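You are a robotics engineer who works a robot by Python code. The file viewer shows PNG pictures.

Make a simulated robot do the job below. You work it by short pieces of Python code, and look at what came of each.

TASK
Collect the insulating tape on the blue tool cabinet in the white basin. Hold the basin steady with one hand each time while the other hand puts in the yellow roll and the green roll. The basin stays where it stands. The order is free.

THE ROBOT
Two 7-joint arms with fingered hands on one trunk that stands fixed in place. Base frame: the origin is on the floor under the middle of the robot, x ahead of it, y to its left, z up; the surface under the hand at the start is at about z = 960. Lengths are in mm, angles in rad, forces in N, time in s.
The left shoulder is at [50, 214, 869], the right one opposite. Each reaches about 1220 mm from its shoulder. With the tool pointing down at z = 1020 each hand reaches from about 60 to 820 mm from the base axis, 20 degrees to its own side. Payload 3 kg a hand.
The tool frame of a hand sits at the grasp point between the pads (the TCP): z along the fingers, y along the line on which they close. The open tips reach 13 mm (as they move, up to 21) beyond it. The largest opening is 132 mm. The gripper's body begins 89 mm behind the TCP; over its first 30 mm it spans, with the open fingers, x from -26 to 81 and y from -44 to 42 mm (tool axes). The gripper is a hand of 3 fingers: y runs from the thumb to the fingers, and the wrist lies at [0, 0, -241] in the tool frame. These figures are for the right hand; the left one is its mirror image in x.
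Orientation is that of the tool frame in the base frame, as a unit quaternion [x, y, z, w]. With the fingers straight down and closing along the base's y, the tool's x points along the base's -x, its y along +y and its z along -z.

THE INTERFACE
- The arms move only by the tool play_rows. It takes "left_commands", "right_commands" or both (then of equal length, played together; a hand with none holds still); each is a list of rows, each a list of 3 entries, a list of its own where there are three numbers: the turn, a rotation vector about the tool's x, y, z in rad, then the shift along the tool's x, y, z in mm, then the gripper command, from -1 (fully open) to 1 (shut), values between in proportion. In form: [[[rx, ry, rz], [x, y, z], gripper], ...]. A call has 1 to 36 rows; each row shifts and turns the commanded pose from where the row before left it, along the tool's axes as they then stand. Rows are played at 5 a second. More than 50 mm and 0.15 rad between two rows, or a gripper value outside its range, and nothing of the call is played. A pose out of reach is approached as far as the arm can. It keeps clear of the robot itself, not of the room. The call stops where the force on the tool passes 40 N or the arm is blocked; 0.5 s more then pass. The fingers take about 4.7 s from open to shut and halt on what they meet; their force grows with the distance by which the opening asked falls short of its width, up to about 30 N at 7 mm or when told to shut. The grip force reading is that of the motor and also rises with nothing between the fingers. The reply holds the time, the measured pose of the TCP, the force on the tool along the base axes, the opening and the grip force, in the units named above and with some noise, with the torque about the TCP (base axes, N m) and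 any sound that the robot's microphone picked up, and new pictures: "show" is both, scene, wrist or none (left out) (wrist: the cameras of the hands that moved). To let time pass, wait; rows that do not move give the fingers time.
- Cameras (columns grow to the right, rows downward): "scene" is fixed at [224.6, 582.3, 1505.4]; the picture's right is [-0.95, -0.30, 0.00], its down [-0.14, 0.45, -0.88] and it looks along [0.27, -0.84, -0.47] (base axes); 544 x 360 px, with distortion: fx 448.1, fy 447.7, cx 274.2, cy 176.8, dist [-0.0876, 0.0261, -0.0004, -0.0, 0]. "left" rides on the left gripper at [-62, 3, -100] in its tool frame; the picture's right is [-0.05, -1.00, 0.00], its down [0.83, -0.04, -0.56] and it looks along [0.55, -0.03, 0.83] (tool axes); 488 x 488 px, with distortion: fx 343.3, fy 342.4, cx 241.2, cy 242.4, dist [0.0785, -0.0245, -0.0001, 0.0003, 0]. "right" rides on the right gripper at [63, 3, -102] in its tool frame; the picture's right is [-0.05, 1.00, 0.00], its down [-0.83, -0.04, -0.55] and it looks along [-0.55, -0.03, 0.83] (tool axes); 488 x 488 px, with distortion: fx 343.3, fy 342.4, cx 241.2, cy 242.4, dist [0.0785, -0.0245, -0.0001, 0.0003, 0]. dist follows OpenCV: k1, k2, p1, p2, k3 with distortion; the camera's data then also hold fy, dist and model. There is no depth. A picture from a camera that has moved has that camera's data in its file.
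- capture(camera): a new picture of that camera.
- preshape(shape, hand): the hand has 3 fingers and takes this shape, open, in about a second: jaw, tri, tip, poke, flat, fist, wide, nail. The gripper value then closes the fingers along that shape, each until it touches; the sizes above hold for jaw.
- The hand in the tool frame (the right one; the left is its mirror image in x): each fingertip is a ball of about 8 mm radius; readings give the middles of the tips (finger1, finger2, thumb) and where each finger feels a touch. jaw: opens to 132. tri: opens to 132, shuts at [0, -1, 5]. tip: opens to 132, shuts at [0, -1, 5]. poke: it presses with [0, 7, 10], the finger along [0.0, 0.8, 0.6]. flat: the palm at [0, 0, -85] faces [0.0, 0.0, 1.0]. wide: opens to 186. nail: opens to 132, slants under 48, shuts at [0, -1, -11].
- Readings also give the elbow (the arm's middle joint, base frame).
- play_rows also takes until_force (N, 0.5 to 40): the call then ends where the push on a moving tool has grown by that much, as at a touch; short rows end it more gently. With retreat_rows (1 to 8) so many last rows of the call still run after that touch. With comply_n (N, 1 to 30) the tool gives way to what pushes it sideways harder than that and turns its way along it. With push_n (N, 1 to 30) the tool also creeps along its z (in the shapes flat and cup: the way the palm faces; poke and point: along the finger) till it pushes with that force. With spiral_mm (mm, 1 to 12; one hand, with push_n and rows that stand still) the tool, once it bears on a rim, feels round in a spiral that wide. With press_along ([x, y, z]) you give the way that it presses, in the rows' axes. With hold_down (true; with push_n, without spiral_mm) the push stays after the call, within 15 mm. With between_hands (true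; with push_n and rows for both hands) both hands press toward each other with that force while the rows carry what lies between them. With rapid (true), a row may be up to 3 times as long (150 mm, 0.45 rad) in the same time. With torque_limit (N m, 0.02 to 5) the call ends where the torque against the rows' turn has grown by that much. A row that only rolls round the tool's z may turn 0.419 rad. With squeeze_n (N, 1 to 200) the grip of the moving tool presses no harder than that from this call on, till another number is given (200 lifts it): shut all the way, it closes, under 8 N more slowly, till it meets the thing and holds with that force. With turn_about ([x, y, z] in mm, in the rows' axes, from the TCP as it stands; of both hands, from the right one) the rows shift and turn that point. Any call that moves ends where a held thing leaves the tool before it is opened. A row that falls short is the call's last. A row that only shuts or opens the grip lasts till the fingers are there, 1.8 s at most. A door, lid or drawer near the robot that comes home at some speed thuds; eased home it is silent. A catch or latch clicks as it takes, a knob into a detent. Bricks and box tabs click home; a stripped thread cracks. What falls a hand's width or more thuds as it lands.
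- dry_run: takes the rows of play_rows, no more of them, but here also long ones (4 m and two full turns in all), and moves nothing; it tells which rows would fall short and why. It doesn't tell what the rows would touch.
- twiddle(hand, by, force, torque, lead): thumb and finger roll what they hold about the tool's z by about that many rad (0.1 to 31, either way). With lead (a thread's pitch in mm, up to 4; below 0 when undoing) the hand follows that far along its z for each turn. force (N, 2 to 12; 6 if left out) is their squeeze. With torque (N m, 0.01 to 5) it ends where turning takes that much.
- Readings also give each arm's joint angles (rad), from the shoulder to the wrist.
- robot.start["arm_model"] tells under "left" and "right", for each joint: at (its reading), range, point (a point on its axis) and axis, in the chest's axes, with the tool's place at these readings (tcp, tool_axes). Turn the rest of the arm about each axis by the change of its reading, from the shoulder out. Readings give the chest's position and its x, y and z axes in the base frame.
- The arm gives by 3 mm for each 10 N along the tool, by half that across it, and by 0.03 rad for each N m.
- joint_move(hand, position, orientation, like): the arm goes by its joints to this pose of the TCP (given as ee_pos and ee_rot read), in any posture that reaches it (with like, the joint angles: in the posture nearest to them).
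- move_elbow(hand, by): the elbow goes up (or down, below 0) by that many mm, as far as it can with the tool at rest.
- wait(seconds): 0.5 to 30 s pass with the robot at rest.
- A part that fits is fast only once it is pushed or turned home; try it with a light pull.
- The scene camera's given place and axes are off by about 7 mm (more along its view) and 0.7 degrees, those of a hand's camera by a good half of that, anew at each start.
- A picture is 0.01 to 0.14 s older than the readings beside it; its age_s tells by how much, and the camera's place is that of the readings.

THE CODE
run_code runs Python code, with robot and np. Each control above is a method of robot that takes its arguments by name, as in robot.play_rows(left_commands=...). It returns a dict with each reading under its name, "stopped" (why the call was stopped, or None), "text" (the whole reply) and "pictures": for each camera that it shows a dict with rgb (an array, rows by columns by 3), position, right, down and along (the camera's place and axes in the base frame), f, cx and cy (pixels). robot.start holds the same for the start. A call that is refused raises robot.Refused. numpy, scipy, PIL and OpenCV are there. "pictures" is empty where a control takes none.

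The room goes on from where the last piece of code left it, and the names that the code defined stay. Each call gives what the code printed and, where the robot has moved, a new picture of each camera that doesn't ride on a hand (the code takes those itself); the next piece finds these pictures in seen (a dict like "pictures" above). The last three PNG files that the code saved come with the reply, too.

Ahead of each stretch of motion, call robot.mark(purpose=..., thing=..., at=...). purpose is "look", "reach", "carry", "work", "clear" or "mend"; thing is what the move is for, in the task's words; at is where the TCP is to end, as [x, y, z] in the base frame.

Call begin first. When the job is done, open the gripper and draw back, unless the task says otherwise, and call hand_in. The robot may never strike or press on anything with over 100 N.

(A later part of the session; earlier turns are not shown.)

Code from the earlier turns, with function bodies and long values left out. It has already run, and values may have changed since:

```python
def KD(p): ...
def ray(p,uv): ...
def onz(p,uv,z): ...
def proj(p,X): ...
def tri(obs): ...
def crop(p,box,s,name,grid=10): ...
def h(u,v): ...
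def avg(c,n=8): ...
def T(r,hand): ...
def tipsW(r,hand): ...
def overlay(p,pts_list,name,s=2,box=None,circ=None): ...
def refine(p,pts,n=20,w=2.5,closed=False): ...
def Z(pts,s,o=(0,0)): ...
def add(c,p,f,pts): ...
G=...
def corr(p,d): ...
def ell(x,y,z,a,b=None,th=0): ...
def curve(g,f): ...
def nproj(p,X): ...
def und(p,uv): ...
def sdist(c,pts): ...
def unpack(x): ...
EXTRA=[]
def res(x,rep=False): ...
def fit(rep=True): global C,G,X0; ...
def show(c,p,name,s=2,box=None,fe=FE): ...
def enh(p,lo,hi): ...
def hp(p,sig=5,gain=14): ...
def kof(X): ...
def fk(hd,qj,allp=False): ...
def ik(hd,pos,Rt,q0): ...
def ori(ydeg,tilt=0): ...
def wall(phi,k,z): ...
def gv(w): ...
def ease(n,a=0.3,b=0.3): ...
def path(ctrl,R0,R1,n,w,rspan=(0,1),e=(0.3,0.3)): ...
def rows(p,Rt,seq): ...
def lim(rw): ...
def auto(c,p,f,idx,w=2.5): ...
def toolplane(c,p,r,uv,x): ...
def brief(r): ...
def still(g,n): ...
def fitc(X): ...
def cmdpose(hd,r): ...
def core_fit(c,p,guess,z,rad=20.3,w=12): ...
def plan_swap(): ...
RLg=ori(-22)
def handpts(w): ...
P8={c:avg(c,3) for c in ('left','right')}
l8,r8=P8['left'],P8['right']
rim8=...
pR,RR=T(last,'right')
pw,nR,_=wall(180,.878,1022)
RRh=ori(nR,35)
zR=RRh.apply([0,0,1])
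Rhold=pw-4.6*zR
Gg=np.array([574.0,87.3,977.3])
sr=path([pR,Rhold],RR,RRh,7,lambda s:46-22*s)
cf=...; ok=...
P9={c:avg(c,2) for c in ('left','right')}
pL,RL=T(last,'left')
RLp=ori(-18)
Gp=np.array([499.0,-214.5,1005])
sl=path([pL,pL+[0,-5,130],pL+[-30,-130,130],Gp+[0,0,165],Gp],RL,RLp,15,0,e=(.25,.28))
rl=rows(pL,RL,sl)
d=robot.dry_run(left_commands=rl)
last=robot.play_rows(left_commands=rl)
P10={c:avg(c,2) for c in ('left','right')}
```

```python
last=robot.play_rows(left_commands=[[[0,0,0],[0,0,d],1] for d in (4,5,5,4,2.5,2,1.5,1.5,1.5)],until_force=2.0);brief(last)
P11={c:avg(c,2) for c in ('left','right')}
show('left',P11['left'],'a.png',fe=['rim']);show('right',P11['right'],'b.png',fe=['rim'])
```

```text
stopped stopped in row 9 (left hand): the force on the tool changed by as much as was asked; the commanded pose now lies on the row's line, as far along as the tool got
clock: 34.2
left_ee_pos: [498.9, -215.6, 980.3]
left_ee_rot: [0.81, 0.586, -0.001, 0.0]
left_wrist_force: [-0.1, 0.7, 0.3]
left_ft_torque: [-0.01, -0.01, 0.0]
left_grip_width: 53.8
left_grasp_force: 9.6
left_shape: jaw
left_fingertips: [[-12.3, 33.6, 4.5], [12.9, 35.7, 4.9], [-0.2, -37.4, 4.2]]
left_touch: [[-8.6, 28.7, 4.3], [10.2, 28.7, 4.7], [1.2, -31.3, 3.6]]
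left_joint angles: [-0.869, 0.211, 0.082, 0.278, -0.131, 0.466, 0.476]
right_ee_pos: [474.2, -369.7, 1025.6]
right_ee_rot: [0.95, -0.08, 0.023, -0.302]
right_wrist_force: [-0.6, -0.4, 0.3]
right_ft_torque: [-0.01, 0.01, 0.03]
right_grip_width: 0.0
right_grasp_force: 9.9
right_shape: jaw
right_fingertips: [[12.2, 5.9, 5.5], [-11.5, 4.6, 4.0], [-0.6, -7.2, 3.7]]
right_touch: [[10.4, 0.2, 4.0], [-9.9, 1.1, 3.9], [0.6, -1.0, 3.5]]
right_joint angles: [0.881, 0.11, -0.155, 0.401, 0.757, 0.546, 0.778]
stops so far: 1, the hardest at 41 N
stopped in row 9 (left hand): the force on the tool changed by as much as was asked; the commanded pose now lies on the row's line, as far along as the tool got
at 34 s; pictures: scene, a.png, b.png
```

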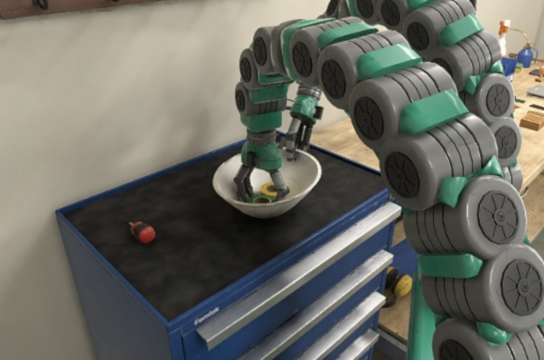

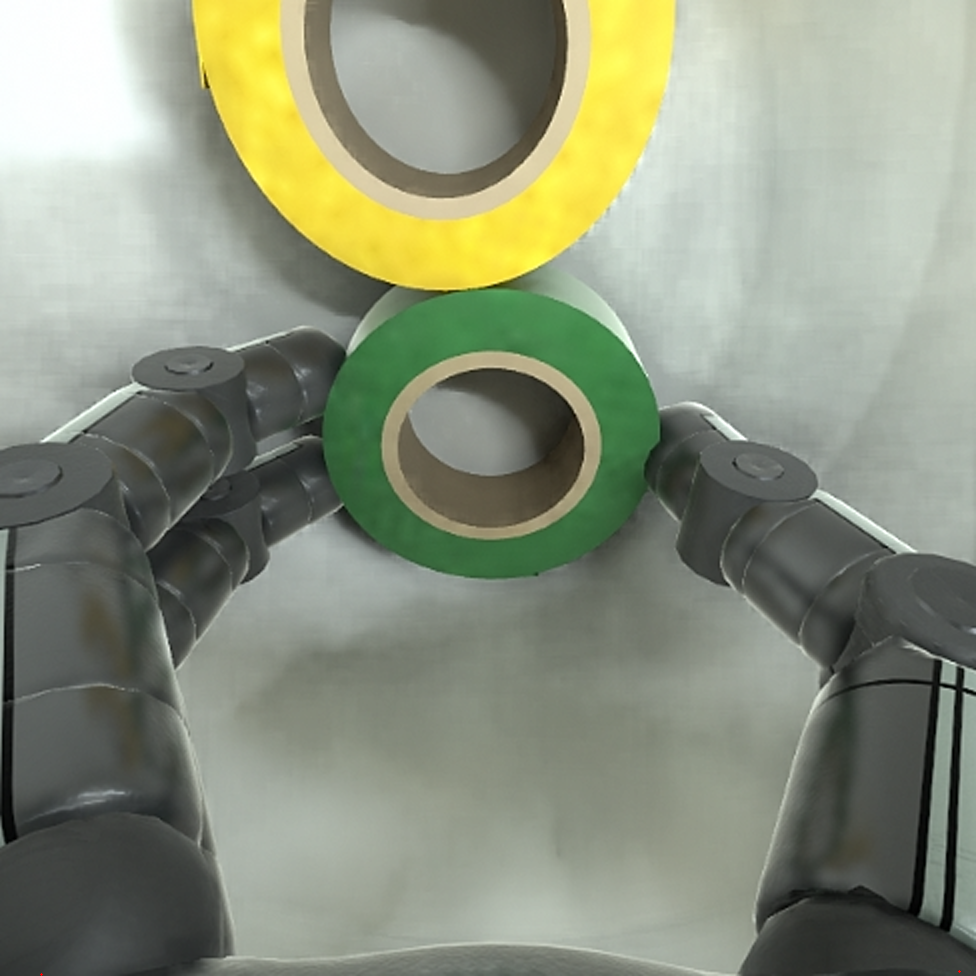

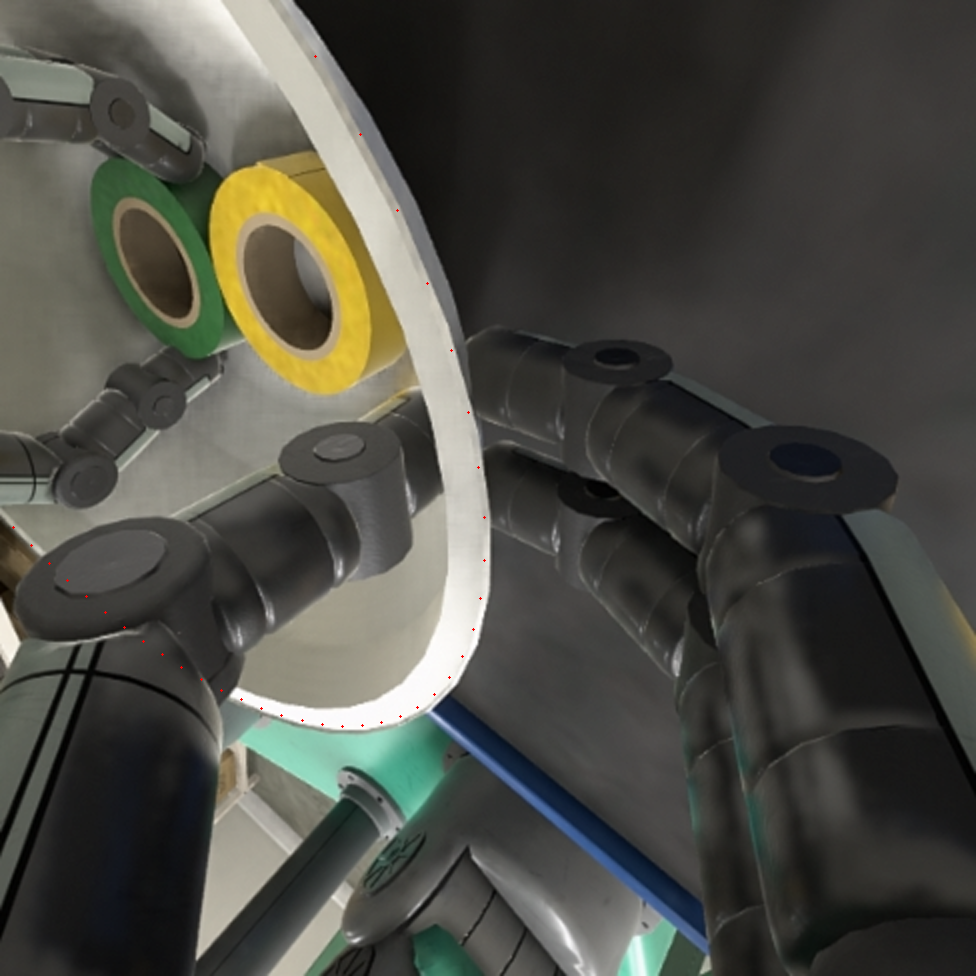

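```python
pL,RL=T(last,'left');Lend=pL+[-10,70,170]
robot.mark(purpose='clear',thing='green roll and white basin',at=Lend.tolist())
last=robot.play_rows(left_commands=still(gv(63),1));brief(last)
assert last['left_grasp_force']<2
pL,RL=T(last,'left');pR,RR=T(last,'right');zr=RR.apply([0,0,1]);Rend=pR-115*zr+[0,0,25]
sr=[(pR,RR,0)]*5+[(pR,RR,40)]*3+path([pR,pR-80*zr,Rend],RR,RR,12,132,e=(.3,.4))
sl=path([pL,pL+[0,0,130],Lend],RL,RL,len(sr),lambda s:66 if s<.07 else 132,e=(.08,.6))
rl,rr=rows(pL,RL,sl),rows(pR,RR,sr);d=robot.dry_run(left_commands=rl,right_commands=rr);print(d['text'])
assert 'every row is in reach' in d['text']
last=robot.play_rows(left_commands=rl,right_commands=rr);brief(last)
P12={c:avg(c,2) for c in ('scene','left','right')}
show('left',P12['left'],'a.png',fe=['rim']);show('right',P12['right'],'b.png',fe=['rim']);show('scene',P12['scene'],'c.png',fe=['rim'])
```

```text
stopped None
clock: 35.5
left_ee_pos: [498.9, -216.0, 980.8]
left_ee_rot: [0.81, 0.586, -0.001, 0.0]
left_wrist_force: [0.4, -2.2, 1.9]
left_mean force: [0.41, -0.61, 1.37]
left_ft_torque: [0.0, -0.03, 0.05]
left_grip_width: 60.9
left_grasp_force: 0.1
left_shape: jaw
left_fingertips: [[-11.9, 39.0, 4.8], [12.4, 38.1, 4.8], [-0.5, -39.9, 4.1]]
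left_touch: [-, [16.1, 44.9, 9.1], [5.5, -43.3, 12.9]]
left_joint angles: [-0.869, 0.211, 0.082, 0.276, -0.131, 0.466, 0.476]
right_ee_pos: [474.2, -369.5, 1025.5]
right_ee_rot: [0.95, -0.08, 0.023, -0.302]
right_wrist_force: [-0.5, 1.6, 0.3]
right_mean force: [-0.33, 0.14, -0.02]
right_ft_torque: [-0.01, -0.01, 0.01]
right_grip_width: 0.0
right_grasp_force: 10.0
right_shape: jaw
right_fingertips: [[12.2, 5.9, 5.5], [-11.5, 4.6, 4.0], [-0.6, -7.2, 3.7]]
right_touch: [[9.6, -0.1, 5.1], [-9.6, -0.4, 5.7], [0.4, -2.0, 4.3]]
right_joint angles: [0.881, 0.11, -0.155, 0.401, 0.759, 0.546, 0.778]
stops so far: 1, the hardest at 41 N
every row is in reach
left fingertips at the last pose, as now bent (base frame): [[522.0, -168.0, 1146.0], [528.0, -145.0, 1146.0], [450.0, -132.0, 1147.0]]
right fingertips at the last pose, as now bent (base frame): [[475.0, -439.0, 1137.0], [452.0, -434.0, 1137.0], [465.0, -426.0, 1146.0]]
stopped None
clock: 39.8
left_ee_pos: [489.5, -144.7, 1152.2]
left_ee_rot: [0.81, 0.586, -0.001, 0.0]
left_wrist_force: [0.6, -0.2, 0.5]
left_ft_torque: [0.03, 0.02, -0.04]
left_grip_width: 131.6
left_grasp_force: 0.0
left_shape: jaw
left_fingertips: [[-12.1, 74.5, 4.9], [11.0, 74.7, 4.8], [0.1, -75.2, 4.5]]
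left_joint angles: [-0.817, 0.161, 0.075, 0.202, -0.136, 0.616, 0.389]
right_ee_pos: [462.5, -434.8, 1144.1]
right_ee_rot: [0.95, -0.081, 0.023, -0.301]
right_wrist_force: [0.2, -0.1, -0.7]
right_ft_torque: [-0.01, -0.02, 0.02]
right_grip_width: 131.3
right_grasp_force: 0.0
right_shape: jaw
right_fingertips: [[11.4, 74.3, 5.4], [-11.9, 74.4, 4.7], [0.1, -75.6, 3.7]]
right_joint angles: [1.012, 0.131, -0.106, 0.276, 0.684, 0.677, 0.956]
stops so far: 1, the hardest at 41 N
at 40 s; pictures: scene, a.png, b.png, c.png
```

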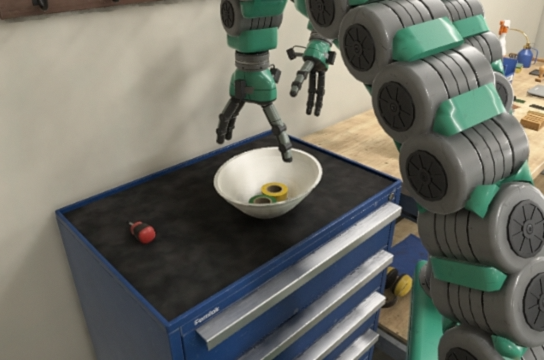

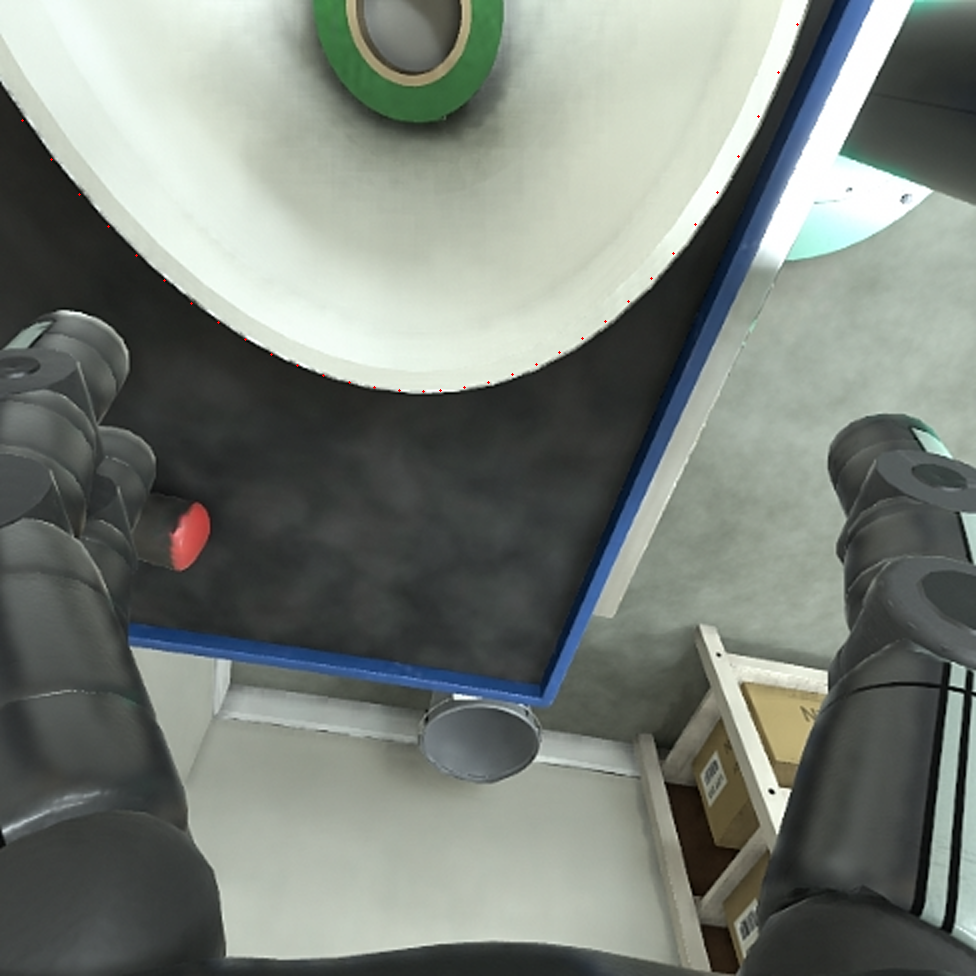

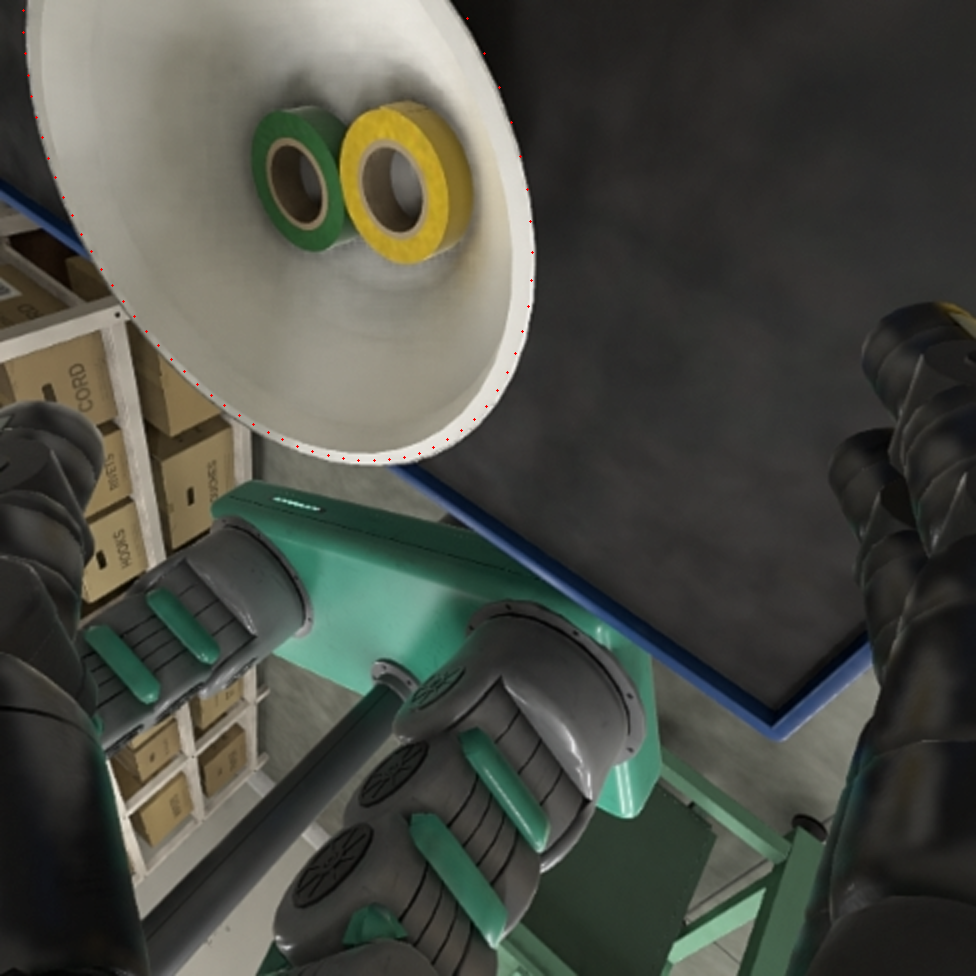

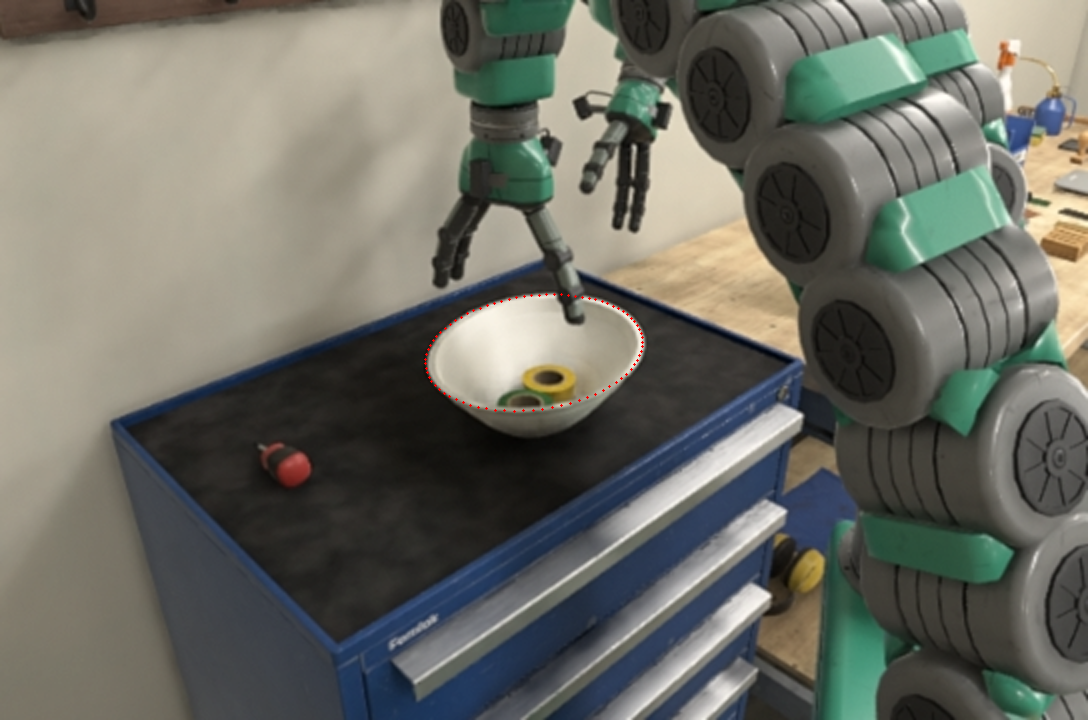

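Request:
hand_in()

```text
Handed in.
```

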